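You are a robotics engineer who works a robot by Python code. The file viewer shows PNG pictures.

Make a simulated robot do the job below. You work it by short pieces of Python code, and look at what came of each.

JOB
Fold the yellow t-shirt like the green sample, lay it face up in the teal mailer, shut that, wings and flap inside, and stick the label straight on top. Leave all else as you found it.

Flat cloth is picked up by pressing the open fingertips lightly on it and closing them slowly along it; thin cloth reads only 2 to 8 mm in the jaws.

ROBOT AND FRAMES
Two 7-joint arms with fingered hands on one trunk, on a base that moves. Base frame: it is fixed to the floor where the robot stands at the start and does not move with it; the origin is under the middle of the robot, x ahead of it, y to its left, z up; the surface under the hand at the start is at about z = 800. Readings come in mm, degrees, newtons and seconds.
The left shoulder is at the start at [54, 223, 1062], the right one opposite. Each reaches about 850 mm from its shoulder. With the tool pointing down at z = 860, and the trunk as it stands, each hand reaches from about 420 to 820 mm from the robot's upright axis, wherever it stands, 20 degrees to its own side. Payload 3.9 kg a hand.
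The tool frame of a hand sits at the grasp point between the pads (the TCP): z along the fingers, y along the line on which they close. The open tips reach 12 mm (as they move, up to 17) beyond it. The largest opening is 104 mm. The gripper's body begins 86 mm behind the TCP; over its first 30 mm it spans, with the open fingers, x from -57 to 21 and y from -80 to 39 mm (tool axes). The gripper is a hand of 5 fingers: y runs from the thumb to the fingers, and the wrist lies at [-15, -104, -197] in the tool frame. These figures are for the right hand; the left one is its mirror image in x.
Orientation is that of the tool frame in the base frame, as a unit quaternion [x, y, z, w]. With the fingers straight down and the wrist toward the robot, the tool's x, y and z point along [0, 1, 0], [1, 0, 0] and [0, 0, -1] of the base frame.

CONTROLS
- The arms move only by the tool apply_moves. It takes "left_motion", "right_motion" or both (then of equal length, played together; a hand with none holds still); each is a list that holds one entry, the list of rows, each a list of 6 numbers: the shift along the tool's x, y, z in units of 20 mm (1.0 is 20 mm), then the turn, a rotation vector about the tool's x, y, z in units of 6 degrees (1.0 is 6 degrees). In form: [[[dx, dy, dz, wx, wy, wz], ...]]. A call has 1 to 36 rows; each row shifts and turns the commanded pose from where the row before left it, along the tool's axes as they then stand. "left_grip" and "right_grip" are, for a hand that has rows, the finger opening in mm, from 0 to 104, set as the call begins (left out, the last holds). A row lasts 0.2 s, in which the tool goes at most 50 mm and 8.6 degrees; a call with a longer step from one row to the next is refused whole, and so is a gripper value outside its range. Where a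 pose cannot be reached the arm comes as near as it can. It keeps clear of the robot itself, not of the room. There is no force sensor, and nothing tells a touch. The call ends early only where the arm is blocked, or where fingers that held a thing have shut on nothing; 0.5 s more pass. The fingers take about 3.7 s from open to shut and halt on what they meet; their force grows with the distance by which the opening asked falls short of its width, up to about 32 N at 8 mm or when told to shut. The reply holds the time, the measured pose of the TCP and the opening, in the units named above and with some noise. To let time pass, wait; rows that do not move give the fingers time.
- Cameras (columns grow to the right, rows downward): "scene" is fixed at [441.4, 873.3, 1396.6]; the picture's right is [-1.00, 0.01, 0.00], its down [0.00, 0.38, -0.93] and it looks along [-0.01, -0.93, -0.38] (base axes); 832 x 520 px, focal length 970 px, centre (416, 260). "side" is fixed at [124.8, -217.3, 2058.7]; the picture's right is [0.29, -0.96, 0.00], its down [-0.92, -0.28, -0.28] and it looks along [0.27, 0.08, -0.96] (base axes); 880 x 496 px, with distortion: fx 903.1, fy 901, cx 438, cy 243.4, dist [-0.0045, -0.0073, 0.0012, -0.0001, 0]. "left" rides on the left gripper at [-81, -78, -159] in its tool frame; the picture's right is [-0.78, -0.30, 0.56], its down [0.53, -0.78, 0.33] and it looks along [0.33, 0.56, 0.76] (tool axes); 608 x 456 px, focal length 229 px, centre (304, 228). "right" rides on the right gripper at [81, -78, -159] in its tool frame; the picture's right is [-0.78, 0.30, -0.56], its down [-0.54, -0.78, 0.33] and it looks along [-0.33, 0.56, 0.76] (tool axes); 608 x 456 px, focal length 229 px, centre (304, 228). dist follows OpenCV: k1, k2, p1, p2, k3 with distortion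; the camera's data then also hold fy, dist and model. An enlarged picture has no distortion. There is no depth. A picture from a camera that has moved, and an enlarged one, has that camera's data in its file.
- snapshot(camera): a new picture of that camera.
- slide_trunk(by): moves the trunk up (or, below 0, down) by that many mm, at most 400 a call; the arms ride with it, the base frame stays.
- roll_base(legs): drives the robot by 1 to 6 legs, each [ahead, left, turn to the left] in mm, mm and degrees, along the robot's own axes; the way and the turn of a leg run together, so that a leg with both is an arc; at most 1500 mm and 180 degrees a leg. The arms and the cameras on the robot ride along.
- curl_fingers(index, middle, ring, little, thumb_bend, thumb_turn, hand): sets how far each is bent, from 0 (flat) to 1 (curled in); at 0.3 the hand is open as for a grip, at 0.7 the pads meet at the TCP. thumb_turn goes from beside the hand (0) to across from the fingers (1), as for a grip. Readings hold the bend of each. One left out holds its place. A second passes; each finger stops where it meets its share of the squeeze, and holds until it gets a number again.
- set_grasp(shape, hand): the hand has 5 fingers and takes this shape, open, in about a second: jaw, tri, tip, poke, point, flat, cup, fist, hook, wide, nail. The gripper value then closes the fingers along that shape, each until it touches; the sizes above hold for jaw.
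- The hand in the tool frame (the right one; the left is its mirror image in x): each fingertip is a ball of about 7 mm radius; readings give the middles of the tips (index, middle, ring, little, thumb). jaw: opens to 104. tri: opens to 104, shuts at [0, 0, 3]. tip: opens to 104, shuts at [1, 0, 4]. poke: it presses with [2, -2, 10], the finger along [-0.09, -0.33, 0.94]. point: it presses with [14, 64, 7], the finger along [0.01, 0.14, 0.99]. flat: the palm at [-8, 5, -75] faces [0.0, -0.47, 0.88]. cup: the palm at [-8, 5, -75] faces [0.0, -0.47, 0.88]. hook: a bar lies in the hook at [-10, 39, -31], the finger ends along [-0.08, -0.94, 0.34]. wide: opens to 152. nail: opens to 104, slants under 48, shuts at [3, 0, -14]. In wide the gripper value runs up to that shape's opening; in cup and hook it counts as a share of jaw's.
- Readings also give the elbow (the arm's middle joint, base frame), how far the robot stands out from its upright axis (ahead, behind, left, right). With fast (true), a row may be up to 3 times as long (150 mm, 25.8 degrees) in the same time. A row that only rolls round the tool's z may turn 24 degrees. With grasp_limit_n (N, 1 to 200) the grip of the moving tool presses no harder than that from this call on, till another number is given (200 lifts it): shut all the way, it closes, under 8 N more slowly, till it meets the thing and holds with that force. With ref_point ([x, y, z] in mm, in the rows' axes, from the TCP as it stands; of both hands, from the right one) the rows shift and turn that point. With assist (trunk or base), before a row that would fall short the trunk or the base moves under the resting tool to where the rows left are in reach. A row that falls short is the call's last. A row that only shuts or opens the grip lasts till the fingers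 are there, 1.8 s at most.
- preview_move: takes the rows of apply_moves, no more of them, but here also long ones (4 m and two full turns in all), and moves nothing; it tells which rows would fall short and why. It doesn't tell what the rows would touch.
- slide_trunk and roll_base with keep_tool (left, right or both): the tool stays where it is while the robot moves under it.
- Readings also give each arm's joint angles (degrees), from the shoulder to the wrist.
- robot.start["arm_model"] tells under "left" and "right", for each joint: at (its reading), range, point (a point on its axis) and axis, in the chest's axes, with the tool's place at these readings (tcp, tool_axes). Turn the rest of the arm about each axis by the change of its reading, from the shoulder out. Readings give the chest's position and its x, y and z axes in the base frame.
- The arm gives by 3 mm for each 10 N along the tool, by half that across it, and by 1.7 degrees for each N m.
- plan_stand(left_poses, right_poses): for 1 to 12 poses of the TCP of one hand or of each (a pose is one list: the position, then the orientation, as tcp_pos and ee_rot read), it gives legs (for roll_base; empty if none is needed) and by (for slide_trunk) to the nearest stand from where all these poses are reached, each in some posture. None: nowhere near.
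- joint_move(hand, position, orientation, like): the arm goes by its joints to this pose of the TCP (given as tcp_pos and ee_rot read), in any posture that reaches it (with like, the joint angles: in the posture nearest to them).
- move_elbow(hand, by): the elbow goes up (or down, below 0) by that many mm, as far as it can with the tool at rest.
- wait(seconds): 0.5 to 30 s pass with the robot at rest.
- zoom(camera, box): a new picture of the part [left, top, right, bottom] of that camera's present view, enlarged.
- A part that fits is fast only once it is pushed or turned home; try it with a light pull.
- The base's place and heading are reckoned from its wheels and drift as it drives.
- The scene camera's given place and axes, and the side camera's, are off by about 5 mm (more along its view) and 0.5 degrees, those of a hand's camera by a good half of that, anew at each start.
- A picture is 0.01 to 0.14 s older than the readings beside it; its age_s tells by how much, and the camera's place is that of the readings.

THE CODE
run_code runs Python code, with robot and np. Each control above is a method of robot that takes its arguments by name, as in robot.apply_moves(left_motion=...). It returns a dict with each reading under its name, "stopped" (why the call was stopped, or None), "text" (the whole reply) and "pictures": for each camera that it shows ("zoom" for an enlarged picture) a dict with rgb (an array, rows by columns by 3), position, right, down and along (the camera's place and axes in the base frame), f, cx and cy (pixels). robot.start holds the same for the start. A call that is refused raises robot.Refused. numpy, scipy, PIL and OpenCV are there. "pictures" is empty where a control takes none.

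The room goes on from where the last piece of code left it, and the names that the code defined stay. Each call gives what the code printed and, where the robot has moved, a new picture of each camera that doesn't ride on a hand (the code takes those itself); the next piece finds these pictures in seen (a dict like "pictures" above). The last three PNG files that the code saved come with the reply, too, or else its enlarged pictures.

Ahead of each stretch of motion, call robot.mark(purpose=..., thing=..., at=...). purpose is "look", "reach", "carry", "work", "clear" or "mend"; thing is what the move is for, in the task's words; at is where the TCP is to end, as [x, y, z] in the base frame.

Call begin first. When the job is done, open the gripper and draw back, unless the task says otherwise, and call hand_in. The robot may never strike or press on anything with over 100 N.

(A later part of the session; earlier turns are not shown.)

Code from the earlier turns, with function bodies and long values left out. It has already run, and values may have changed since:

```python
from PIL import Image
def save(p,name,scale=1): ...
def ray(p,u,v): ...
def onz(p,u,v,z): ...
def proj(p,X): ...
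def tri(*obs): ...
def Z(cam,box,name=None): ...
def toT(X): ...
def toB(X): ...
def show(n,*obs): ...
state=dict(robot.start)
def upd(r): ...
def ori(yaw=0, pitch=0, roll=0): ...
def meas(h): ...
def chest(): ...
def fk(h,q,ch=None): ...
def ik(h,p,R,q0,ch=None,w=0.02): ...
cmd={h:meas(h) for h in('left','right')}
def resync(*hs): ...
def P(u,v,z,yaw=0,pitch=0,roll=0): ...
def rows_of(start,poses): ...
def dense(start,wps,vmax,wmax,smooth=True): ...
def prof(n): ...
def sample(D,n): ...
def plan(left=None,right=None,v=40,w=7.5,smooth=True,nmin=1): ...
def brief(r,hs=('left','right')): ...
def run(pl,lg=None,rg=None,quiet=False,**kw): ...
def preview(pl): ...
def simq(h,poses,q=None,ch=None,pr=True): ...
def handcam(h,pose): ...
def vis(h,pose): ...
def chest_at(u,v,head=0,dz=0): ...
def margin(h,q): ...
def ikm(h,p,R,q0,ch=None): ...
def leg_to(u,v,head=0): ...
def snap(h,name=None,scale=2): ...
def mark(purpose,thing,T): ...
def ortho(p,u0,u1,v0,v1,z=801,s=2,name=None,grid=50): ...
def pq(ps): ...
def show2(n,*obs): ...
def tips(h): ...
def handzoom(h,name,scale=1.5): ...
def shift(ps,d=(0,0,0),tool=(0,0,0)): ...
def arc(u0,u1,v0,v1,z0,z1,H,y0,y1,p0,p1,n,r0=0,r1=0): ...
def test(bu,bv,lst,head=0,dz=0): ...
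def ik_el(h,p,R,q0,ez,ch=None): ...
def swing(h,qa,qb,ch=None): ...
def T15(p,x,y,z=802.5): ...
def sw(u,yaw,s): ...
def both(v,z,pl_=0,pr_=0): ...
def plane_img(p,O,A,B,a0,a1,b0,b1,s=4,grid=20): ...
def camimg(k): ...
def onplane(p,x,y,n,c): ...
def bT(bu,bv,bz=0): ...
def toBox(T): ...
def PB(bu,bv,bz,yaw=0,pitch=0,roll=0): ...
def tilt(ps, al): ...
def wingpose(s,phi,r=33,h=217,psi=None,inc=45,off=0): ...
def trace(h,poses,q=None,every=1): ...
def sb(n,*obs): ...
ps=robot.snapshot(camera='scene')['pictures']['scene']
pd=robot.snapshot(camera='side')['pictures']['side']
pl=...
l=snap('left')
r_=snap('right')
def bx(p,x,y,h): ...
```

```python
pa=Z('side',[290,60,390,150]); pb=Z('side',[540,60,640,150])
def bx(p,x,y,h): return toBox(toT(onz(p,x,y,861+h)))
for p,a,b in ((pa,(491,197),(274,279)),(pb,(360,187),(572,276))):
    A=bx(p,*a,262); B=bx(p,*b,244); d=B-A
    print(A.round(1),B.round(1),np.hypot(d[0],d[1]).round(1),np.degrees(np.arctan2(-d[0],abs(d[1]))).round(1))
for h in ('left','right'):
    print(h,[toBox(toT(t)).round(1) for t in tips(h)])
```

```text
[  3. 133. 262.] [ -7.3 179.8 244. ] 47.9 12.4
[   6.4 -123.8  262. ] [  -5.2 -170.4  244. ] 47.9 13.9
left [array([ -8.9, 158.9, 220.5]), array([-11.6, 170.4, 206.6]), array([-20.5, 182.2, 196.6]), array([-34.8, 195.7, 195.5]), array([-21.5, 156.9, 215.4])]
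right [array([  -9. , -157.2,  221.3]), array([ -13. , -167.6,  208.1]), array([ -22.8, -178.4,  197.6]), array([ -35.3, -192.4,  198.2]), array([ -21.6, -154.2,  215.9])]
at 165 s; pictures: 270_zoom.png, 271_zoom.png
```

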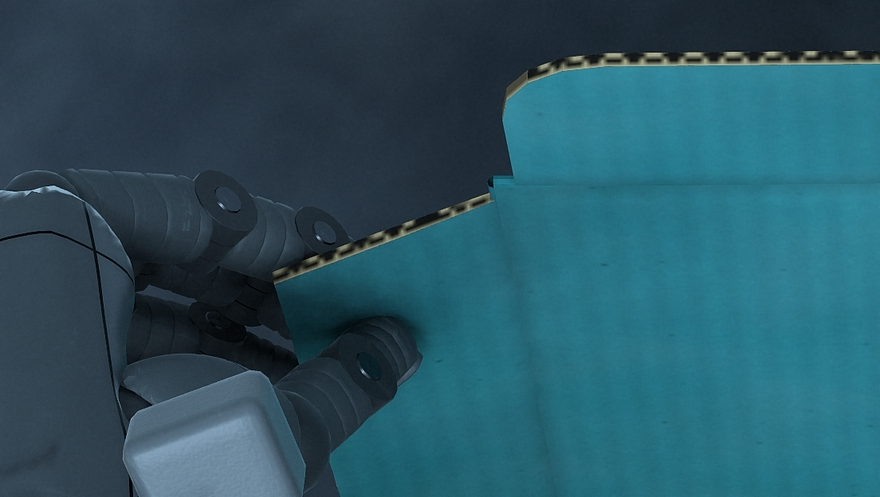

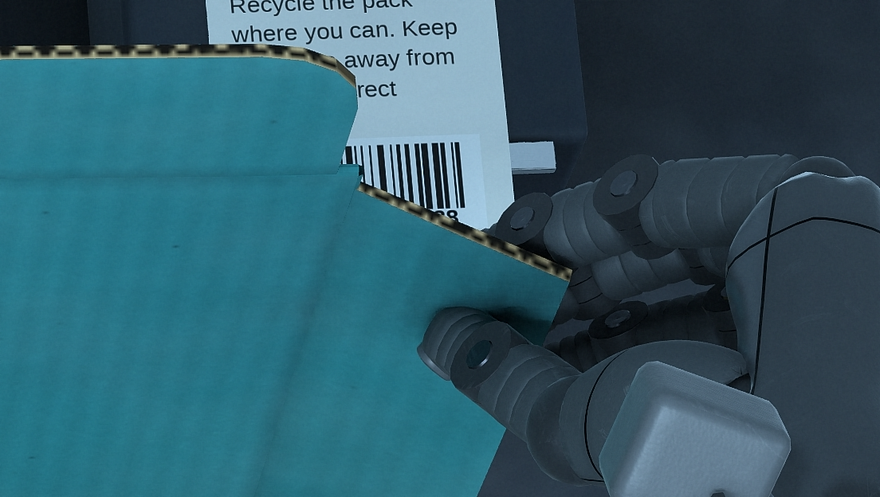

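```python
ws=[(39,37),(43,39),(47,41),(50,43)]
pl=plan(left=[wingpose(1,a,psi=b,off=1) for a,b in ws],right=[wingpose(-1,a,psi=b,off=1) for a,b in ws],v=4,w=3)
print(len(pl['left']))
mark('work','wings of the teal mailer',toT(pl['right'][-1][0]))
r=run(pl)
for h in ('left','right'):
    print(h,[toBox(toT(t)).round(1) for t in tips(h)])
pz=Z('side',[290,50,640,200],'a.png')
l=snap('left'); r_=snap('right')
Image.fromarray(np.hstack([l['rgb'],r_['rgb']])).resize((1824,684)).save('c.png')
```

```text
3
t 166.5 stopped: None
  left T [ 476.2 -127.7 1079.3] err [0.2 6.5 1.3] 0.9deg open 0.7 q [ 112.   45. -114.  106.   44.  -56.  140.] elbow [ 122.  155. 1269.]
  right T [ 469.4 -440.  1079.3] err [ 0.2 -3.3  1.3] 0.8deg open 0.0 q [ 82.  44. -75. 106.  36. -73. 124.] elbow [ 122. -722. 1158.]
left [array([-14.9, 156.3, 220.4]), array([-20.4, 166.6, 207.2]), array([-32. , 177.5, 199.2]), array([-46.7, 188.6, 196.2]), array([-28.3, 152.4, 216.8])]
right [array([ -13.6, -153.6,  219.6]), array([ -21.7, -162.4,  208.1]), array([ -35.3, -169.5,  197.7]), array([ -47. , -184.3,  197.3]), array([ -25.7, -147.7,  216.4])]
at 167 s; pictures: scene, side, a.png, c.png
```

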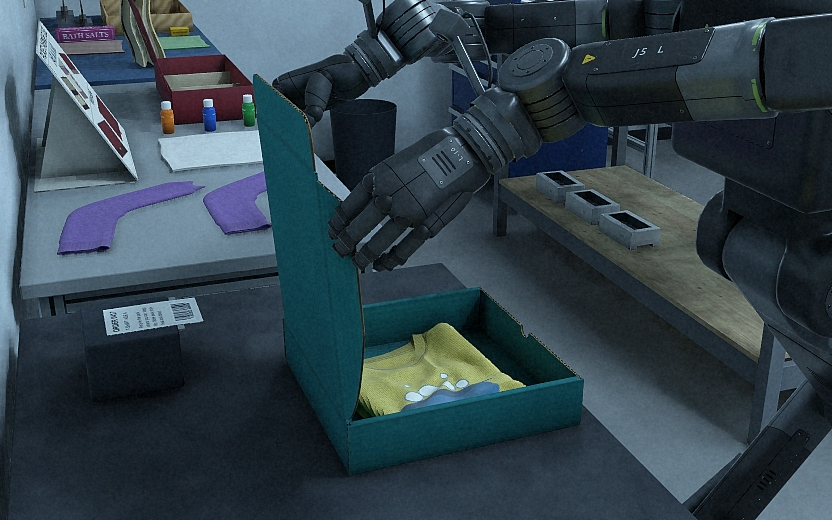

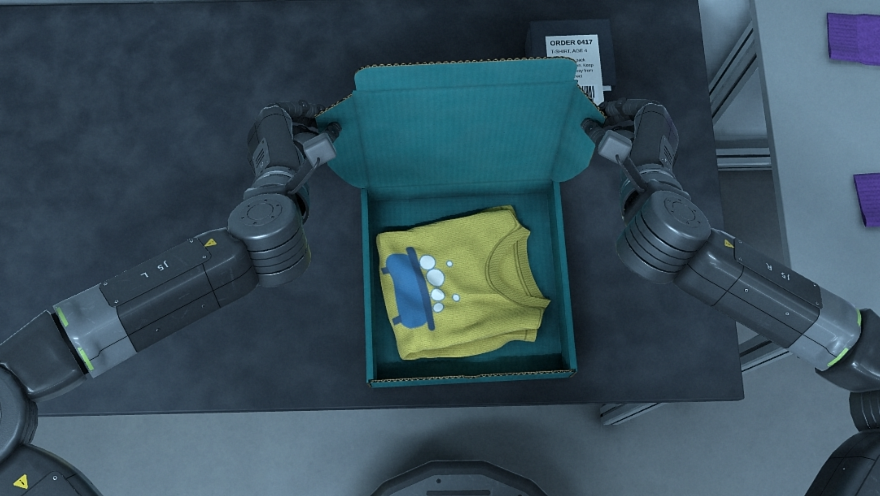

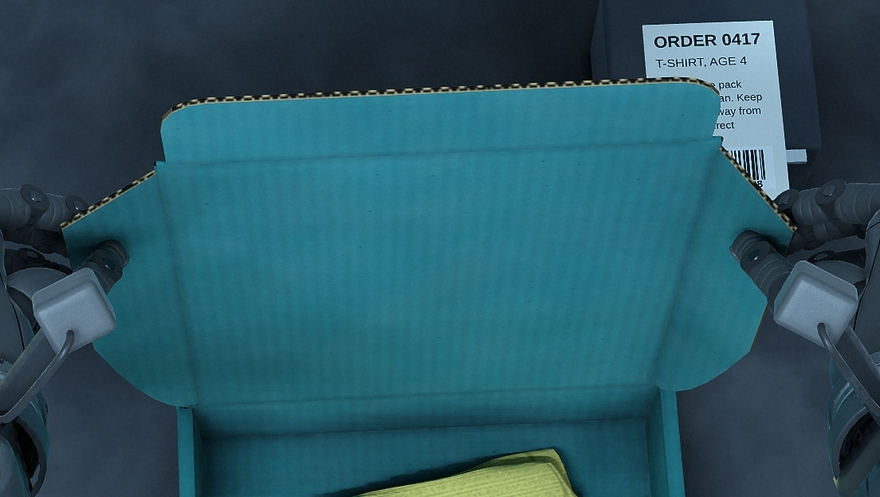

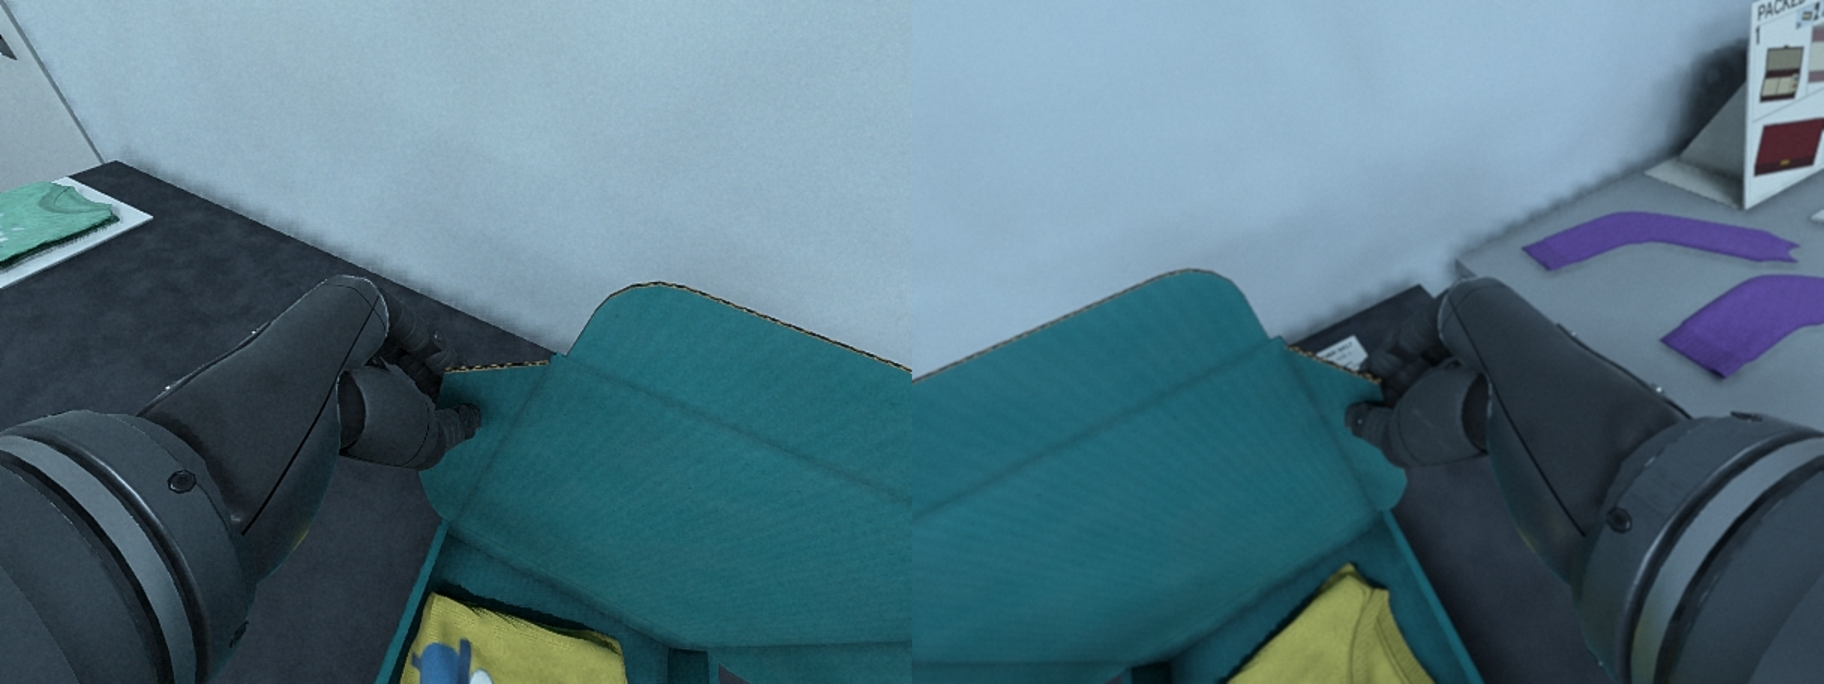

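```python
mark('work','wings of the teal mailer',toT(cmd['right'][0]))
r=upd(robot.curl_fingers(ring=0.5,little=0.5,hand='left'))
r=upd(robot.curl_fingers(ring=0.5,little=0.5,hand='right'))
brief(r,['left','right'])
for h in ('left','right'):
    print(h,[toBox(toT(t)).round(1) for t in tips(h)], state[h+'_bend'])
pz=Z('side',[290,50,640,200],'a.png')
l=snap('left'); r_=snap('right')
Image.fromarray(np.hstack([l['rgb'],r_['rgb']])).resize((1824,684)).save('c.png')
```

```text
t 169.1 stopped: None
  left T [ 476.3 -129.9 1079. ] err [0.3 4.4 1. ] 0.6deg open 0.0 q [ 112.   45. -113.  106.   44.  -56.  141.] elbow [ 123.  154. 1268.]
  right T [ 469.7 -439.1 1079.5] err [ 0.5 -2.3  1.5] 0.7deg open 0.0 q [ 82.  44. -75. 106.  36. -73. 124.] elbow [ 123. -721. 1158.]
left [array([-13.5, 155. , 219.6]), array([-18.6, 165.6, 206.5]), array([-24.7, 181. , 198.4]), array([-36.1, 196.4, 192.9]), array([-26.5, 150.8, 216.3])] [0.7, 0.67, 0.63, 0.62, 0.72, 1.0]
right [array([ -13.4, -152.7,  220.4]), array([ -22.3, -161.4,  207.3]), array([ -26.8, -175. ,  197.4]), array([ -39.1, -190. ,  195.4]), array([ -25.7, -149.1,  216.5])] [0.7, 0.7, 0.65, 0.66, 0.7, 1.0]
at 169 s; pictures: scene, side, a.png, c.png
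```

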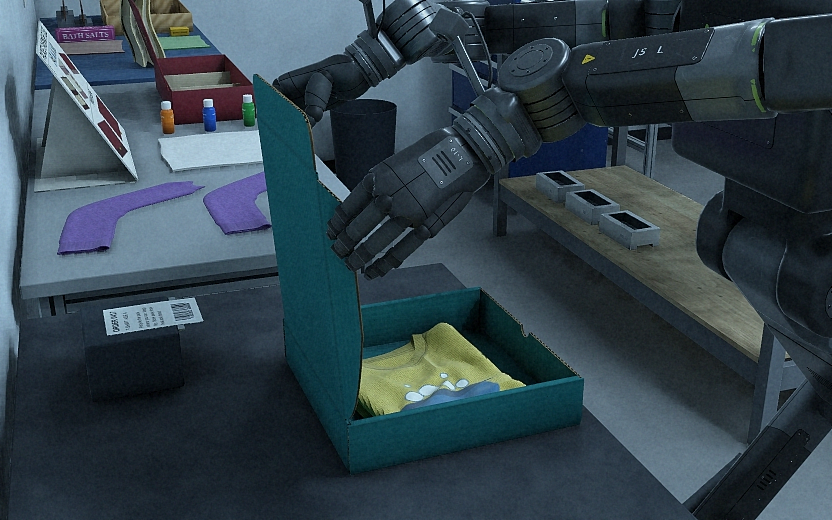

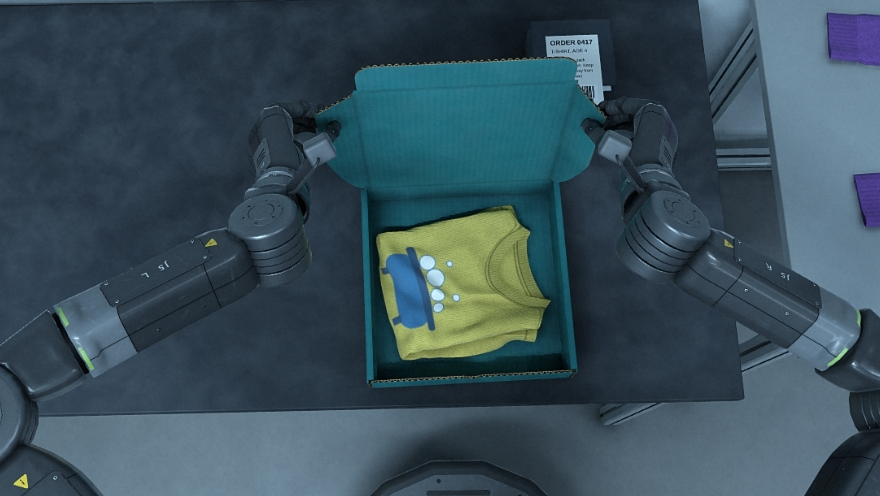

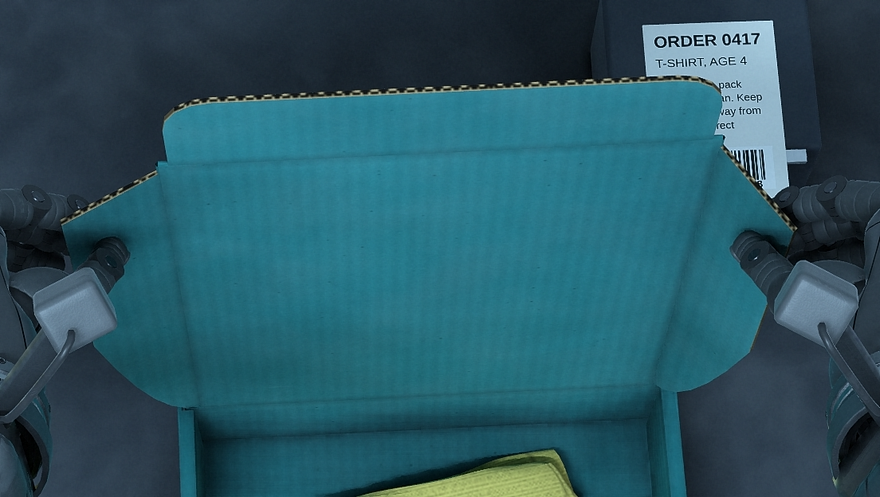

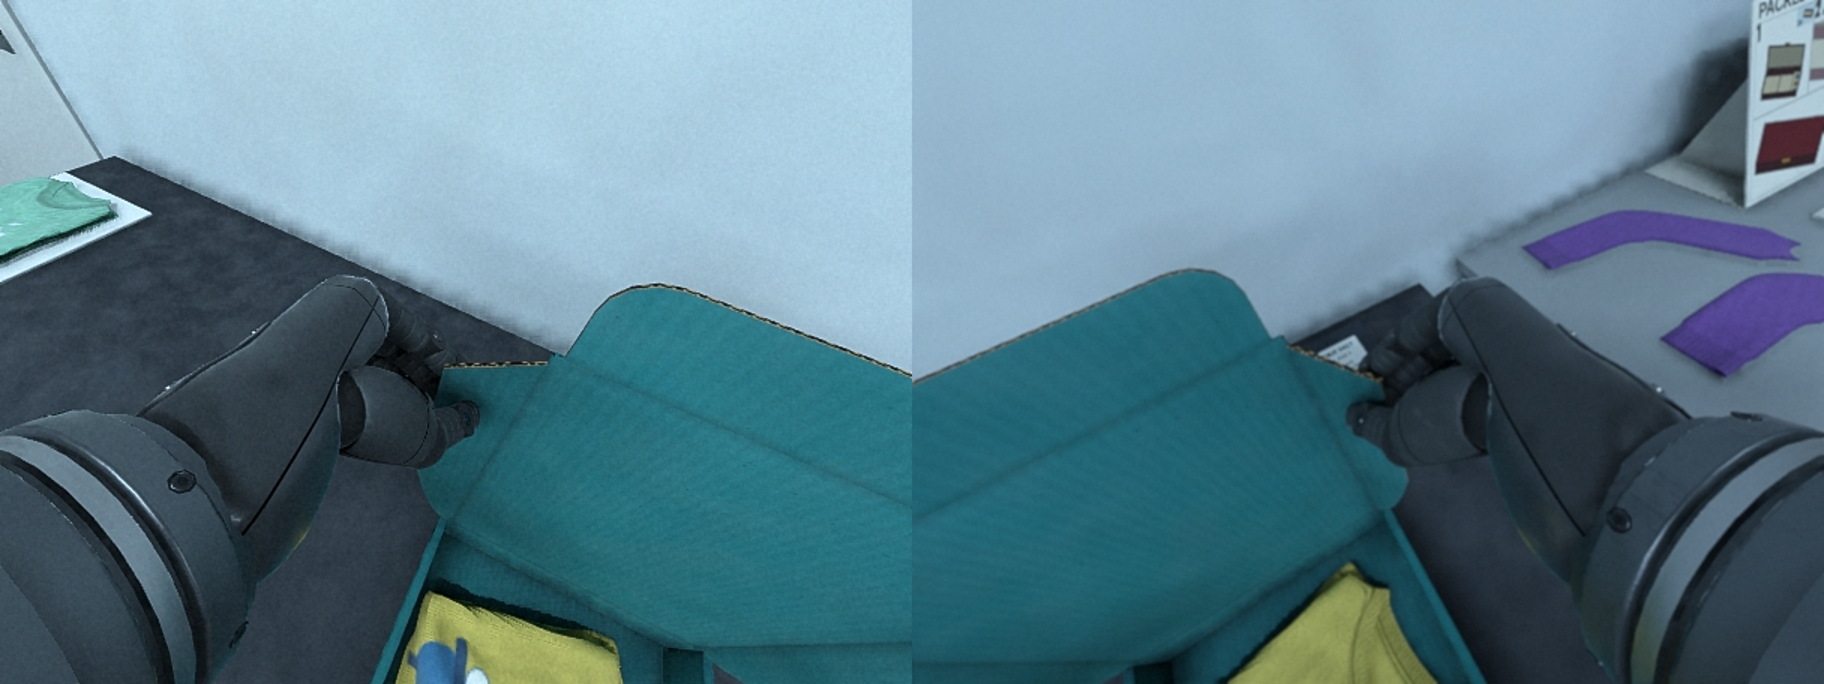

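```python
r=robot.snapshot(camera='side'); print(r['text'][:1500])
pa=Z('side',[290,60,390,150],'a.png'); pb=Z('side',[540,60,640,150],'b.png')
Z('scene',[300,150,460,290],'c.png')
```

```text
taken
at 169 s; pictures: a.png, b.png, c.png
```

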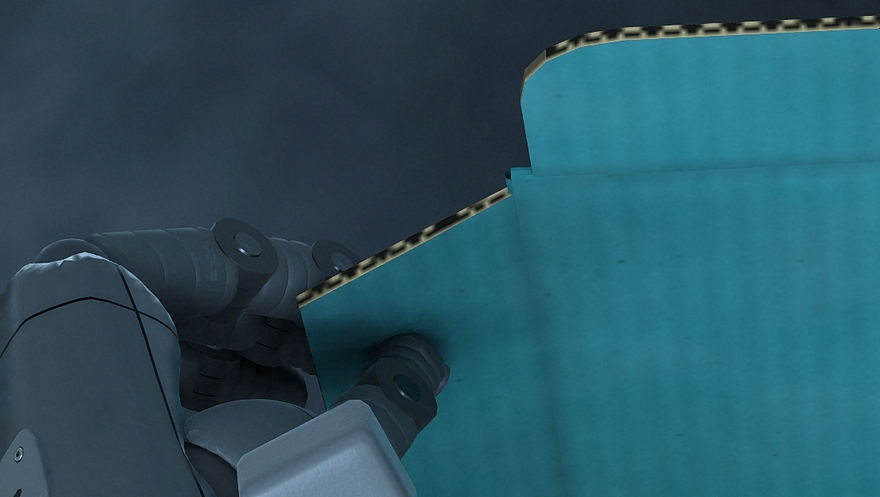

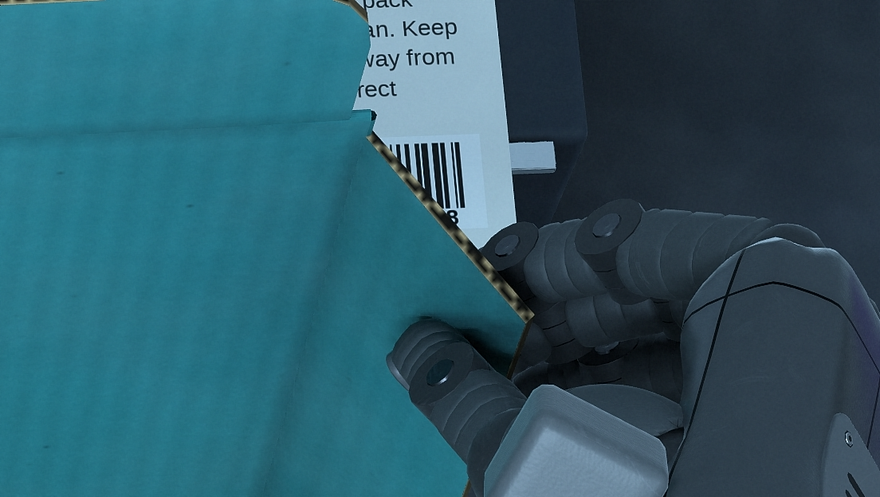

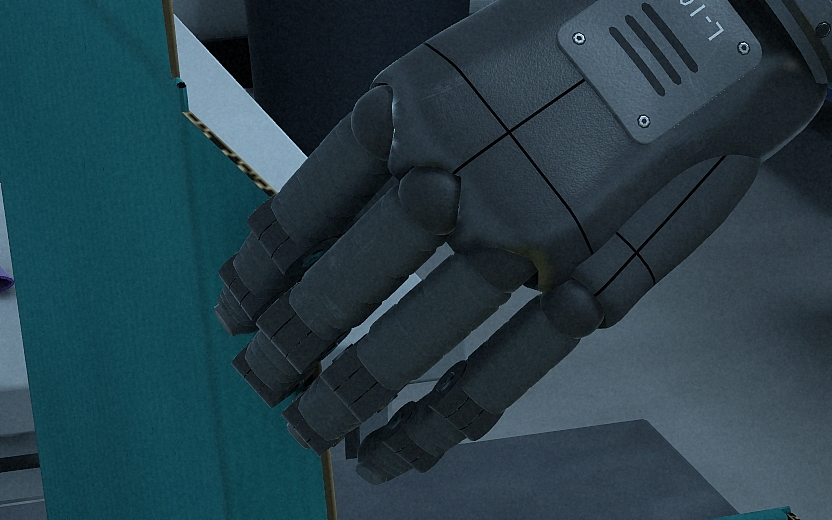

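```python
for p,a,b in ((pa,(508,190),(299,301)),(pb,(371,137),(531,319))):
    A=bx(p,*a,262); B=bx(p,*b,244); d=B-A
    print(A.round(1),B.round(1),np.hypot(d[0],d[1]).round(1),np.degrees(np.arctan2(-d[0],abs(d[1]))).round(1))
Z('side',[320,155,410,210],'a.png'); Z('side',[520,150,610,205],'b.png')
Z('scene',[290,360,420,450],'c.png')
print(robot.start['arm_model']['left'] if 0 else '')
```

```text
[  4.6 129.6 262. ] [-12.3 174.3 244. ] 47.8 20.7
[  17.7 -126.5  262. ] [ -15.  -161.3  244. ] 47.7 43.2
at 169 s; pictures: a.png, b.png, c.png
```

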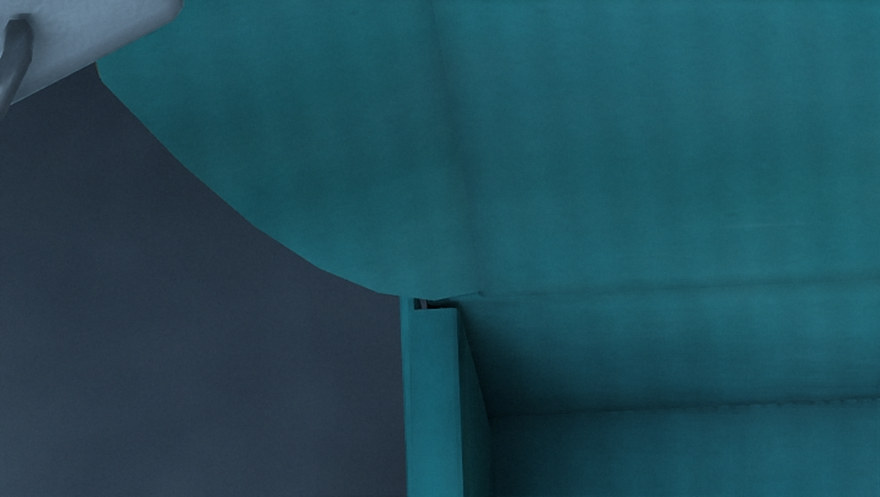

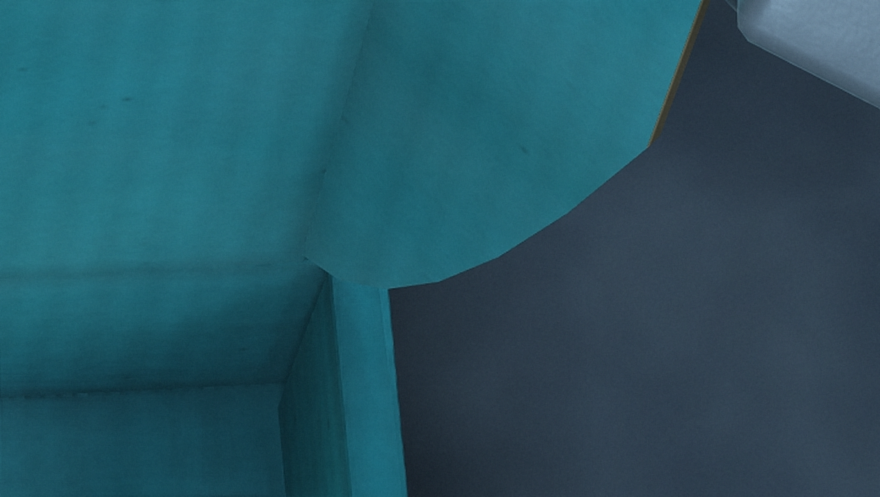

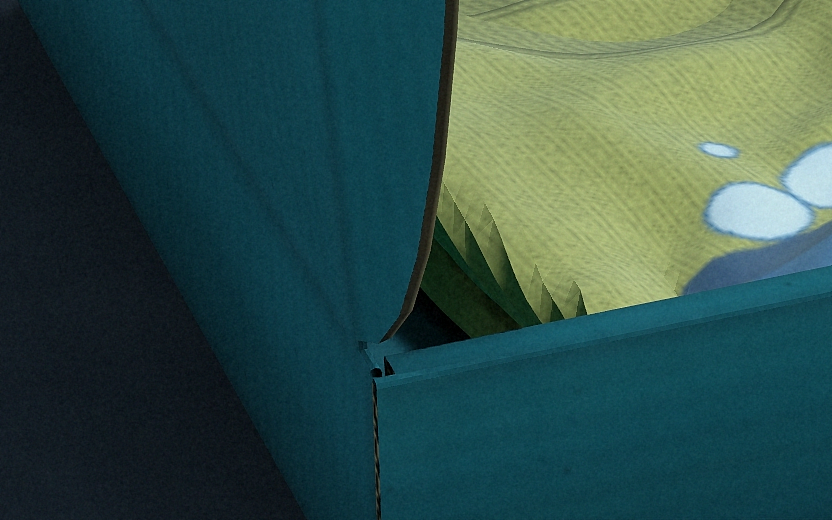

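```python
ws=[(55,48),(60,53),(65,58),(70,62),(74,65)]
pl=plan(left=[wingpose(1,a,psi=b,off=1) for a,b in ws],right=[wingpose(-1,a,psi=b,off=1) for a,b in ws],v=4,w=4)
print(len(pl['left'])); preview(pl)
print([ (j['range']) for j in robot.start['arm_model']['left']['joints']] if 'joints' in robot.start['arm_model']['left'] else robot.start['arm_model']['left'].keys())
trace('left',pl['left'],every=2); trace('right',pl['right'],every=2)
```

```text
7
every row is in reach
left fingertips at the last pose, as now bent (base frame): [[498.0, 14.0, 1079.0], [488.0, 19.0, 1067.0], [473.0, 27.0, 1058.0], [455.0, 32.0, 1053.0], [491.0, 3.0, 1077.0]]
right fingertips at the last pose, as now bent (base frame): [[582.0, -258.0, 1080.0], [572.0, -266.0, 1068.0], [566.0, -279.0, 1058.0], [553.0, -293.0, 1055.0], [569.0, -253.0, 1077.0]]
dict_keys(['at', 'range', 'point', 'axis', 'slides', 'tcp', 'tool_axes'])
  l 0 [-24. 150. 217.] [ 111.   43. -113.  106.   44.  -58.  143.] e0 wrist [-204.  183.  346.] elb [-375.  426.  408.]
  l 2 [-26. 147. 217.] [ 111.   39. -113.  107.   44.  -67.  150.] e0 wrist [-209.  157.  346.] elb [-363.  409.  412.]
  l 4 [-28. 143. 217.] [ 111.   35. -112.  106.   45.  -76.  156.] e0 wrist [-211.  129.  346.] elb [-350.  390.  415.]
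  l 6 [-30. 139. 217.] [ 111.   32. -112.  104.   47.  -81.  161.] e0 wrist [-210.  108.  346.] elb [-340.  373.  417.]
  r 0 [ -24. -150.  217.] [ 82.  43. -75. 106.  36. -75. 126.] e0 wrist [-204. -183.  346.] elb [-359. -439.  296.]
  r 2 [ -26. -147.  217.] [ 83.  39. -76. 106.  32. -84. 132.] e0 wrist [-209. -157.  346.] elb [-347. -422.  295.]
  r 4 [ -28. -143.  217.] [ 83.  35. -77. 105.  30. -92. 138.] e0 wrist [-211. -129.  346.] elb [-333. -402.  295.]
  r 6 [ -30. -139.  217.] [ 84.  31. -77. 104.  29. -98. 143.] e0 wrist [-210. -108.  346.] elb [-324. -385.  295.]
at 169 s; pictures: scene, side
```

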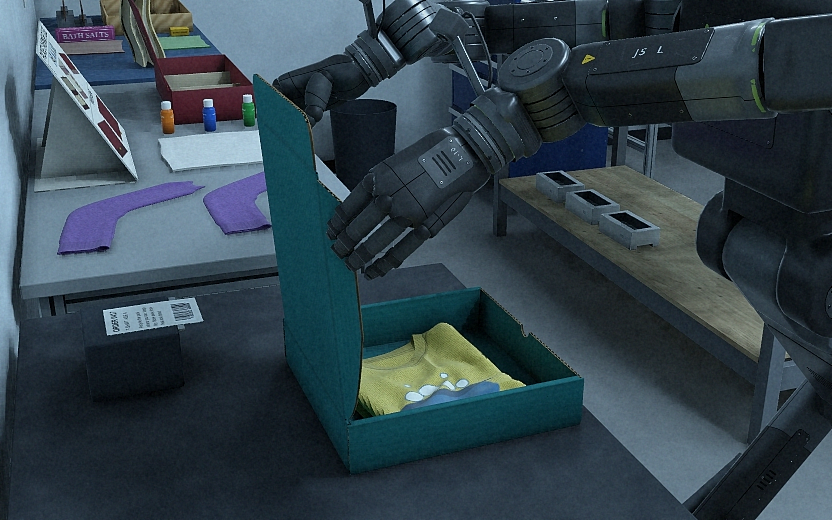

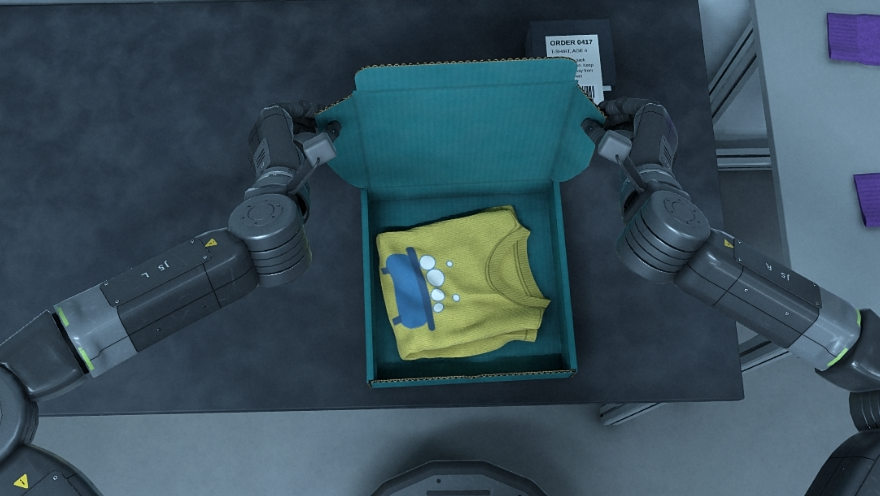

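```python
print(robot.start['arm_model']['left']['range'])
ws=[(55,47),(60,51),(65,54),(70,57),(74,58)]
pl=plan(left=[wingpose(1,a,psi=b,off=1) for a,b in ws],right=[wingpose(-1,a,psi=b,off=1) for a,b in ws],v=4,w=4)
mark('work','wings of the teal mailer',toT(pl['right'][-1][0]))
r=run(pl,grasp_limit_n=20)
for h in ('left','right'):
    print(h,[toBox(toT(t)).round(1) for t in tips(h)], state[h+'_bend'])
pz=Z('side',[290,50,640,200],'a.png')
l=snap('left'); r_=snap('right')
Image.fromarray(np.hstack([l['rgb'],r_['rgb']])).resize((1824,684)).save('c.png')
```

```text
[[-66.0, 170.0], [-23.0, 147.0], [-147.0, 147.0], [2.0, 144.0], [-164.0, 164.0], [-115.0, 115.0], [-172.0, 172.0]]
t 170.9 stopped: None
  left T [ 468.8 -140.4 1078.6] err [-0.1  5.6  0.6] 0.4deg open 0.0 q [ 111.   36. -112.  107.   44.  -75.  156.] elbow [ 150.  116. 1278.]
  right T [ 463.1 -427.9 1079.5] err [ 0.5 -3.2  1.5] 0.8deg open 1.1 q [ 84.  35. -78. 106.  30. -92. 139.] elbow [ 152. -684. 1160.]
left [array([-20.8, 146.7, 219.1]), array([-28.6, 156.4, 206.8]), array([-30.9, 182.8, 195.5]), array([-43.9, 195. , 196.6]), array([-32.6, 139.4, 215.6])] [0.7, 0.66, 0.51, 0.5, 0.71, 1.0]
right [array([ -18.3, -147.7,  220.4]), array([ -30.6, -148.9,  207.8]), array([ -30.9, -178.7,  194.8]), array([ -44.2, -192.1,  197.4]), array([ -30.1, -135. ,  217.1])] [0.68, 0.7, 0.51, 0.51, 0.72, 1.0]
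at 171 s; pictures: scene, side, a.png, c.png
```

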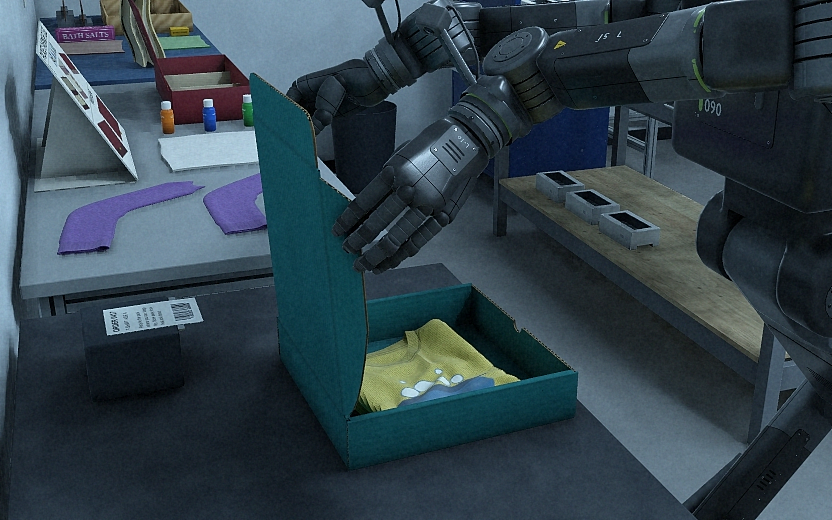

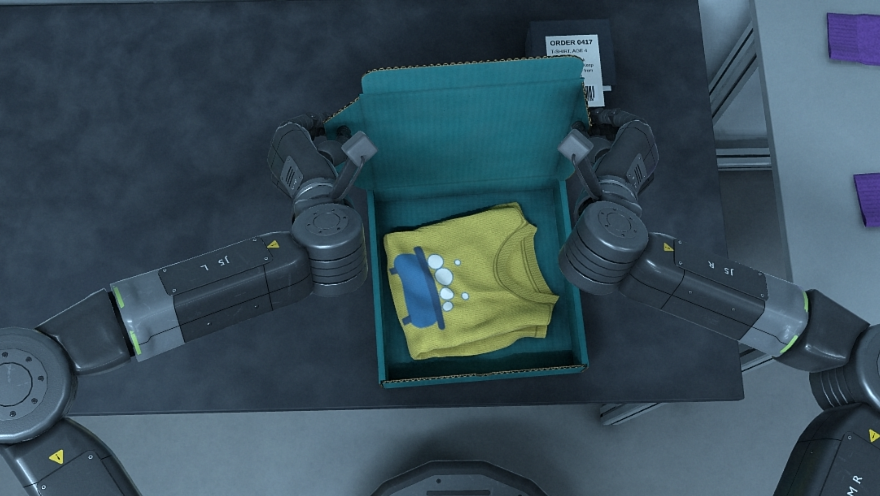

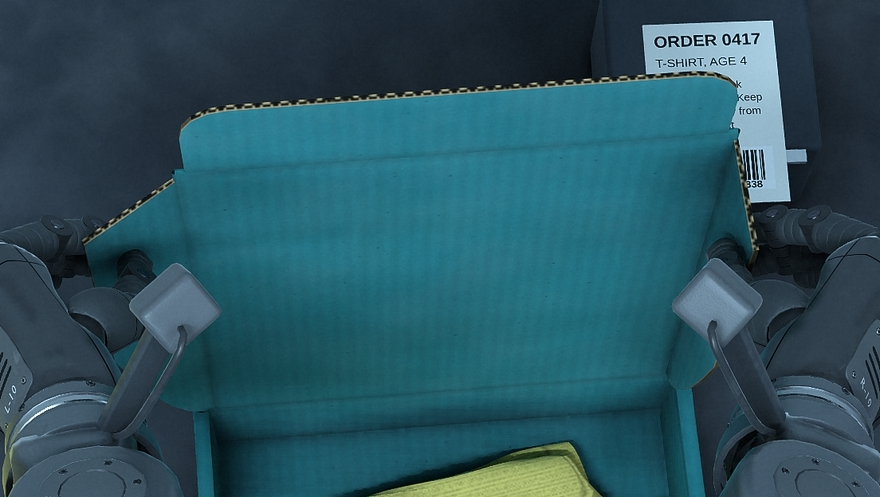

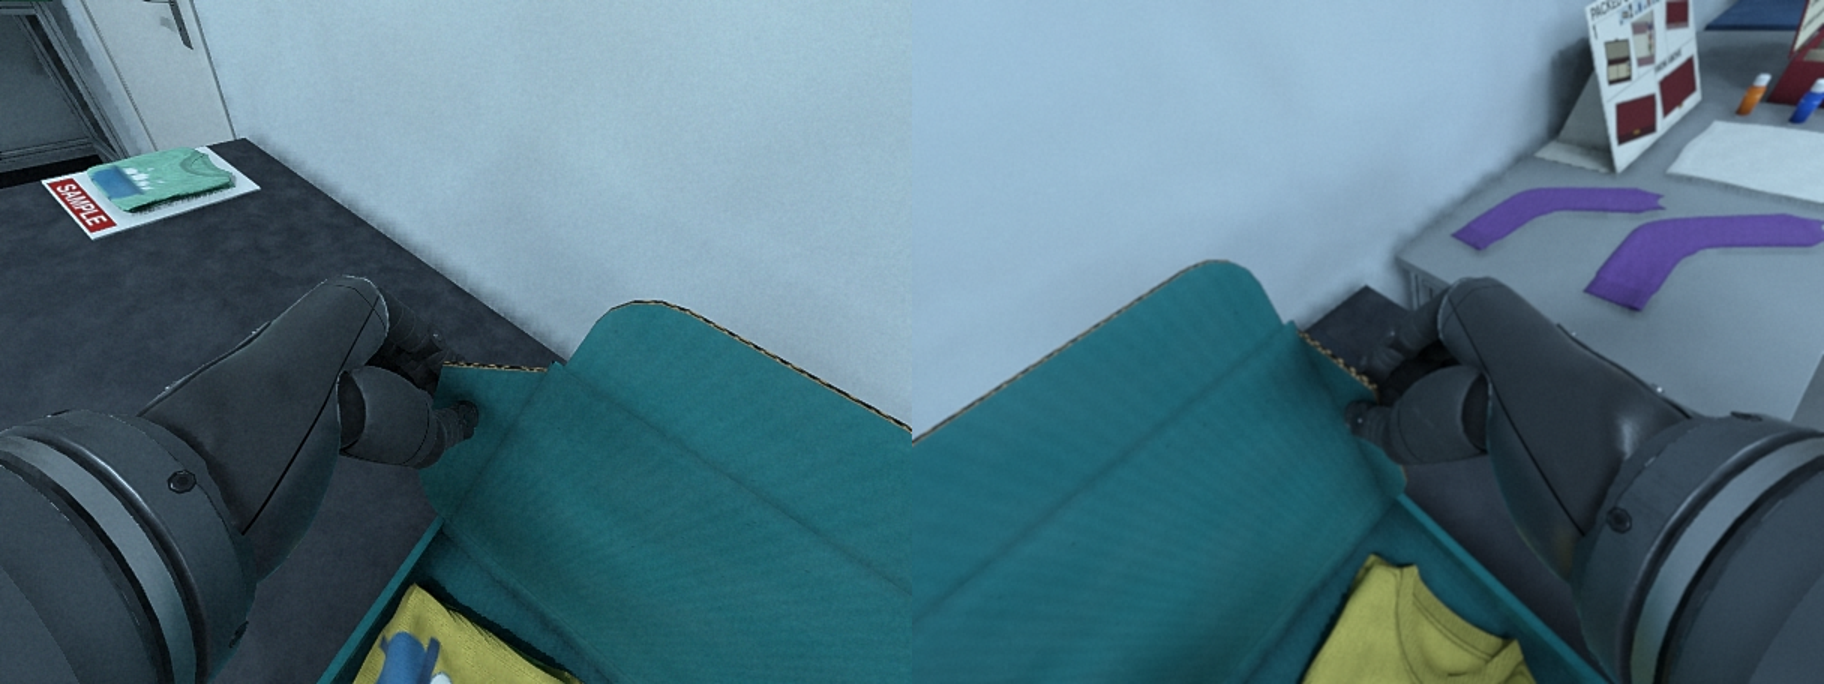

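```python
ws=[(80,59),(86,60),(92,61),(98,62),(102,62)]
pl=plan(left=[wingpose(1,a,psi=b,off=1) for a,b in ws],right=[wingpose(-1,a,psi=58,off=1) for a,b in ws],v=4,w=4)
mark('work','wings of the teal mailer',toT(pl['right'][-1][0]))
r=run(pl)
for h in ('left','right'):
    print(h,[toBox(toT(t)).round(1) for t in tips(h)], state[h+'_bend'])
pz=Z('side',[290,50,640,200],'a.png')
l=snap('left'); r_=snap('right')
Image.fromarray(np.hstack([l['rgb'],r_['rgb']])).resize((1824,684)).save('c.png')
```

```text
t 172.6 stopped: None
  left T [ 468.  -156.8 1079. ] err [0.5 5.1 1. ] 0.8deg open 0.2 q [ 111.   32. -112.  105.   46.  -80.  161.] elbow [ 164.   91. 1283.]
  right T [ 462.6 -413.6 1080.1] err [ 0.6 -4.9  2.1] 1.3deg open 3.2 q [ 84.  33. -78. 105.  30. -94. 140.] elbow [ 160. -670. 1159.]
left [array([-19.2, 134.1, 218.7]), array([-32. , 136.4, 207.3]), array([-34.2, 166.2, 195.9]), array([-48.2, 177.4, 196.9]), array([-29.3, 122. , 220.2])] [0.66, 0.7, 0.51, 0.5, 0.72, 1.0]
right [array([ -18. , -134.8,  221.1]), array([ -30.1, -136.1,  207.3]), array([ -32. , -164.4,  195.5]), array([ -45.5, -177.8,  198.1]), array([ -30.2, -121. ,  220. ])] [0.65, 0.69, 0.51, 0.51, 0.72, 1.0]
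at 173 s; pictures: scene, side, a.png, c.png
```

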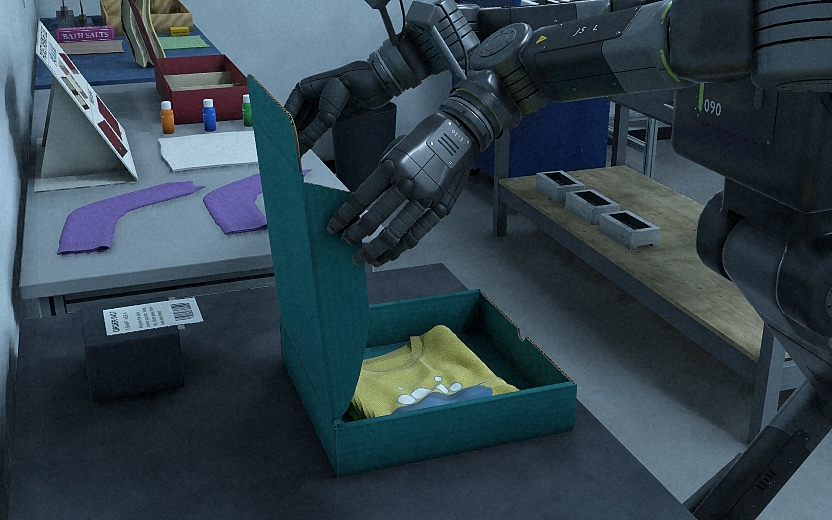

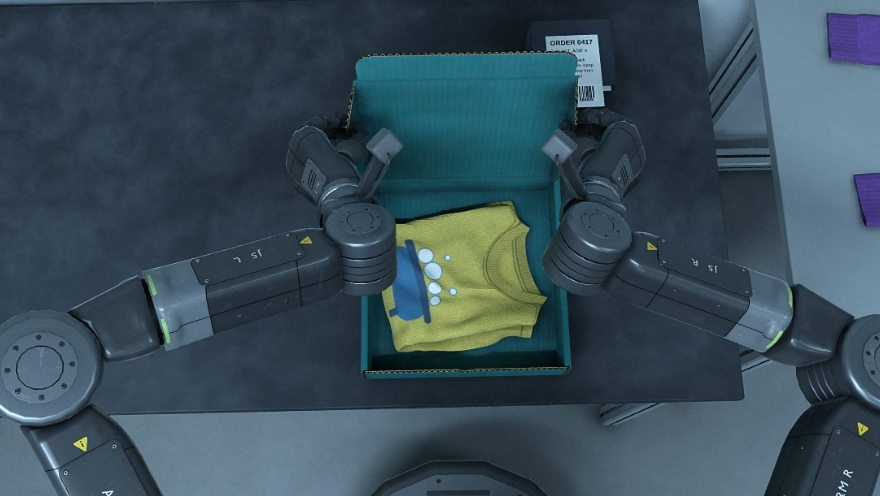

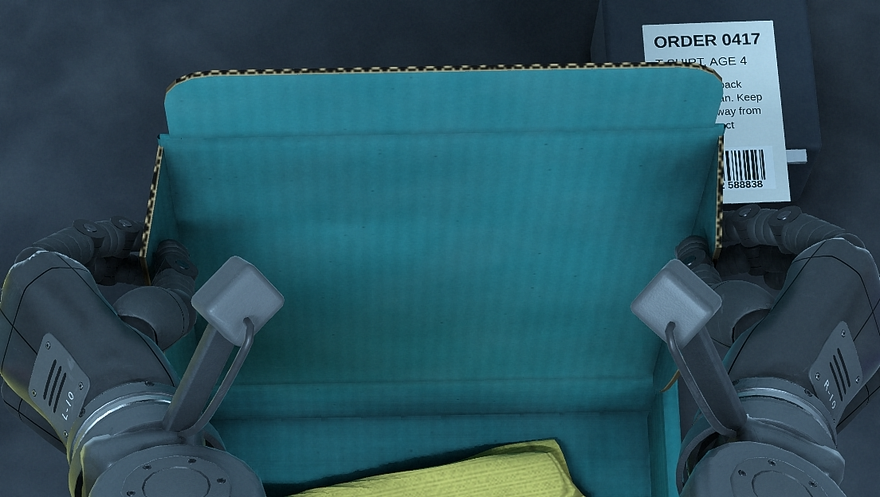

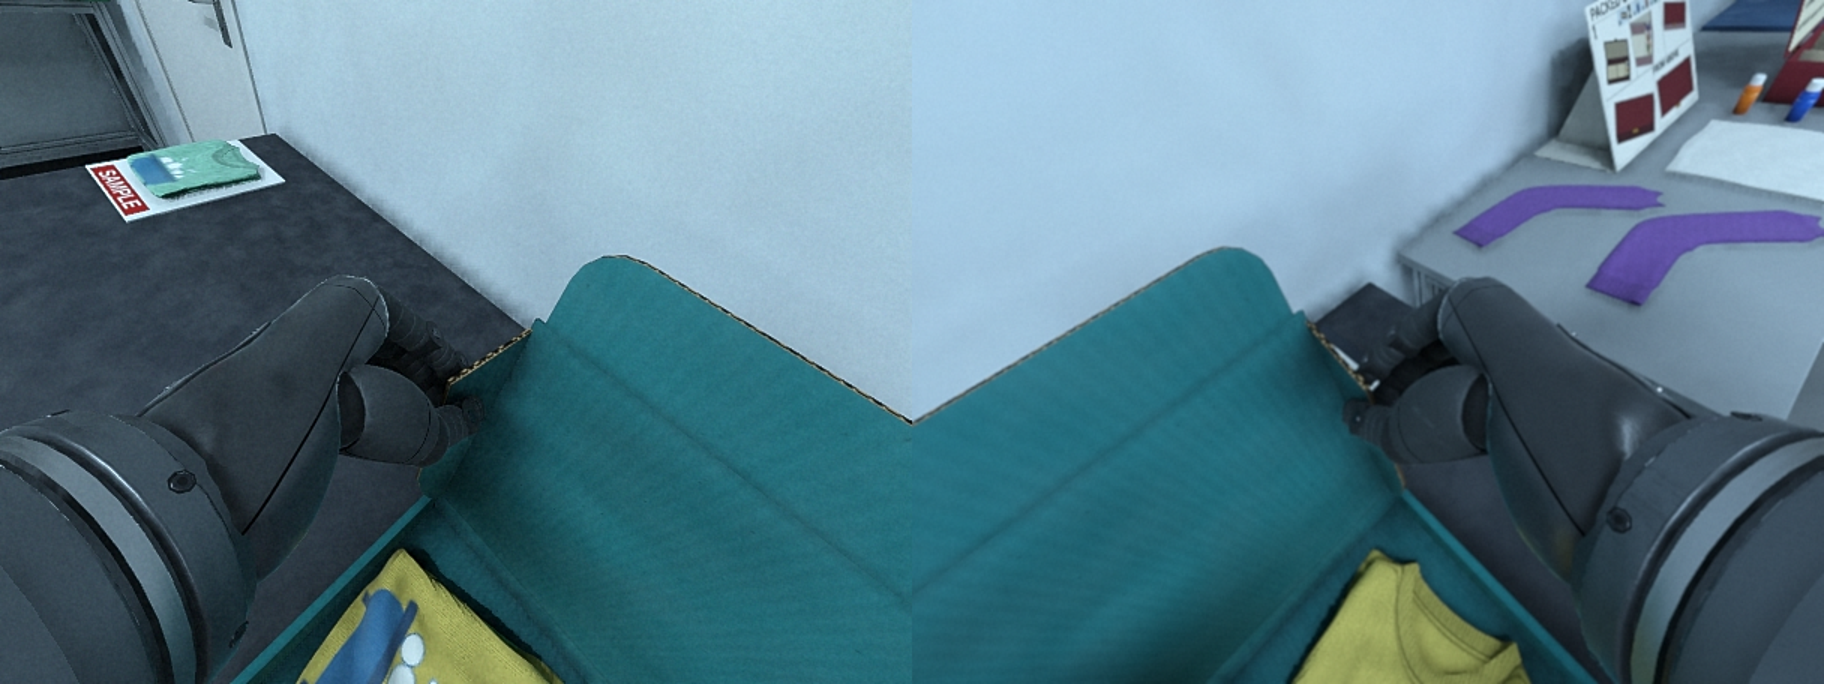

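```python
pa=Z('side',[320,60,420,150]); pb=Z('side',[520,60,620,150])
save(pa,'a0.png'); save(pb,'b0.png')
mark('clear','wings of the teal mailer',toT(cmd['right'][0]))
pl={h:[cmd[h]]*6 for h in ('left','right')}
r=run(pl,lg=44,rg=44)
for h in ('left','right'):
    print(h,[toBox(toT(t)).round(1) for t in tips(h)], state[h+'_bend'])
pz=Z('side',[290,50,640,200],'a.png')
l=snap('left'); r_=snap('right')
Image.fromarray(np.hstack([l['rgb'],r_['rgb']])).resize((1824,684)).save('c.png')
```

```text
t 175.4 stopped: None
  left T [ 467.6 -160.4 1077.8] err [ 0.1  1.5 -0.2] 0.3deg open 45.5 q [ 111.   31. -112.  105.   47.  -80.  160.] elbow [ 164.   90. 1282.]
  right T [ 462.2 -407.1 1078.6] err [0.2 1.6 0.6] 0.1deg open 44.3 q [ 84.  32. -77. 105.  30. -93. 139.] elbow [ 160. -669. 1158.]
left [array([-10.3, 147.2, 218.3]), array([-21.5, 152.8, 205.6]), array([-34.2, 161.5, 196.5]), array([-49.3, 174.2, 194.7]), array([-43.7,  97.7, 214.2])] [0.53, 0.53, 0.52, 0.5, 0.52, 1.0]
right [array([  -9.1, -142.4,  218.9]), array([ -20.4, -148.7,  207. ]), array([ -31.1, -157.1,  196.8]), array([ -45.4, -172.1,  195.4]), array([-44.3, -96.3, 215.3])] [0.53, 0.54, 0.52, 0.5, 0.53, 1.0]
at 175 s; pictures: scene, side, b0.png, a.png, c.png
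```

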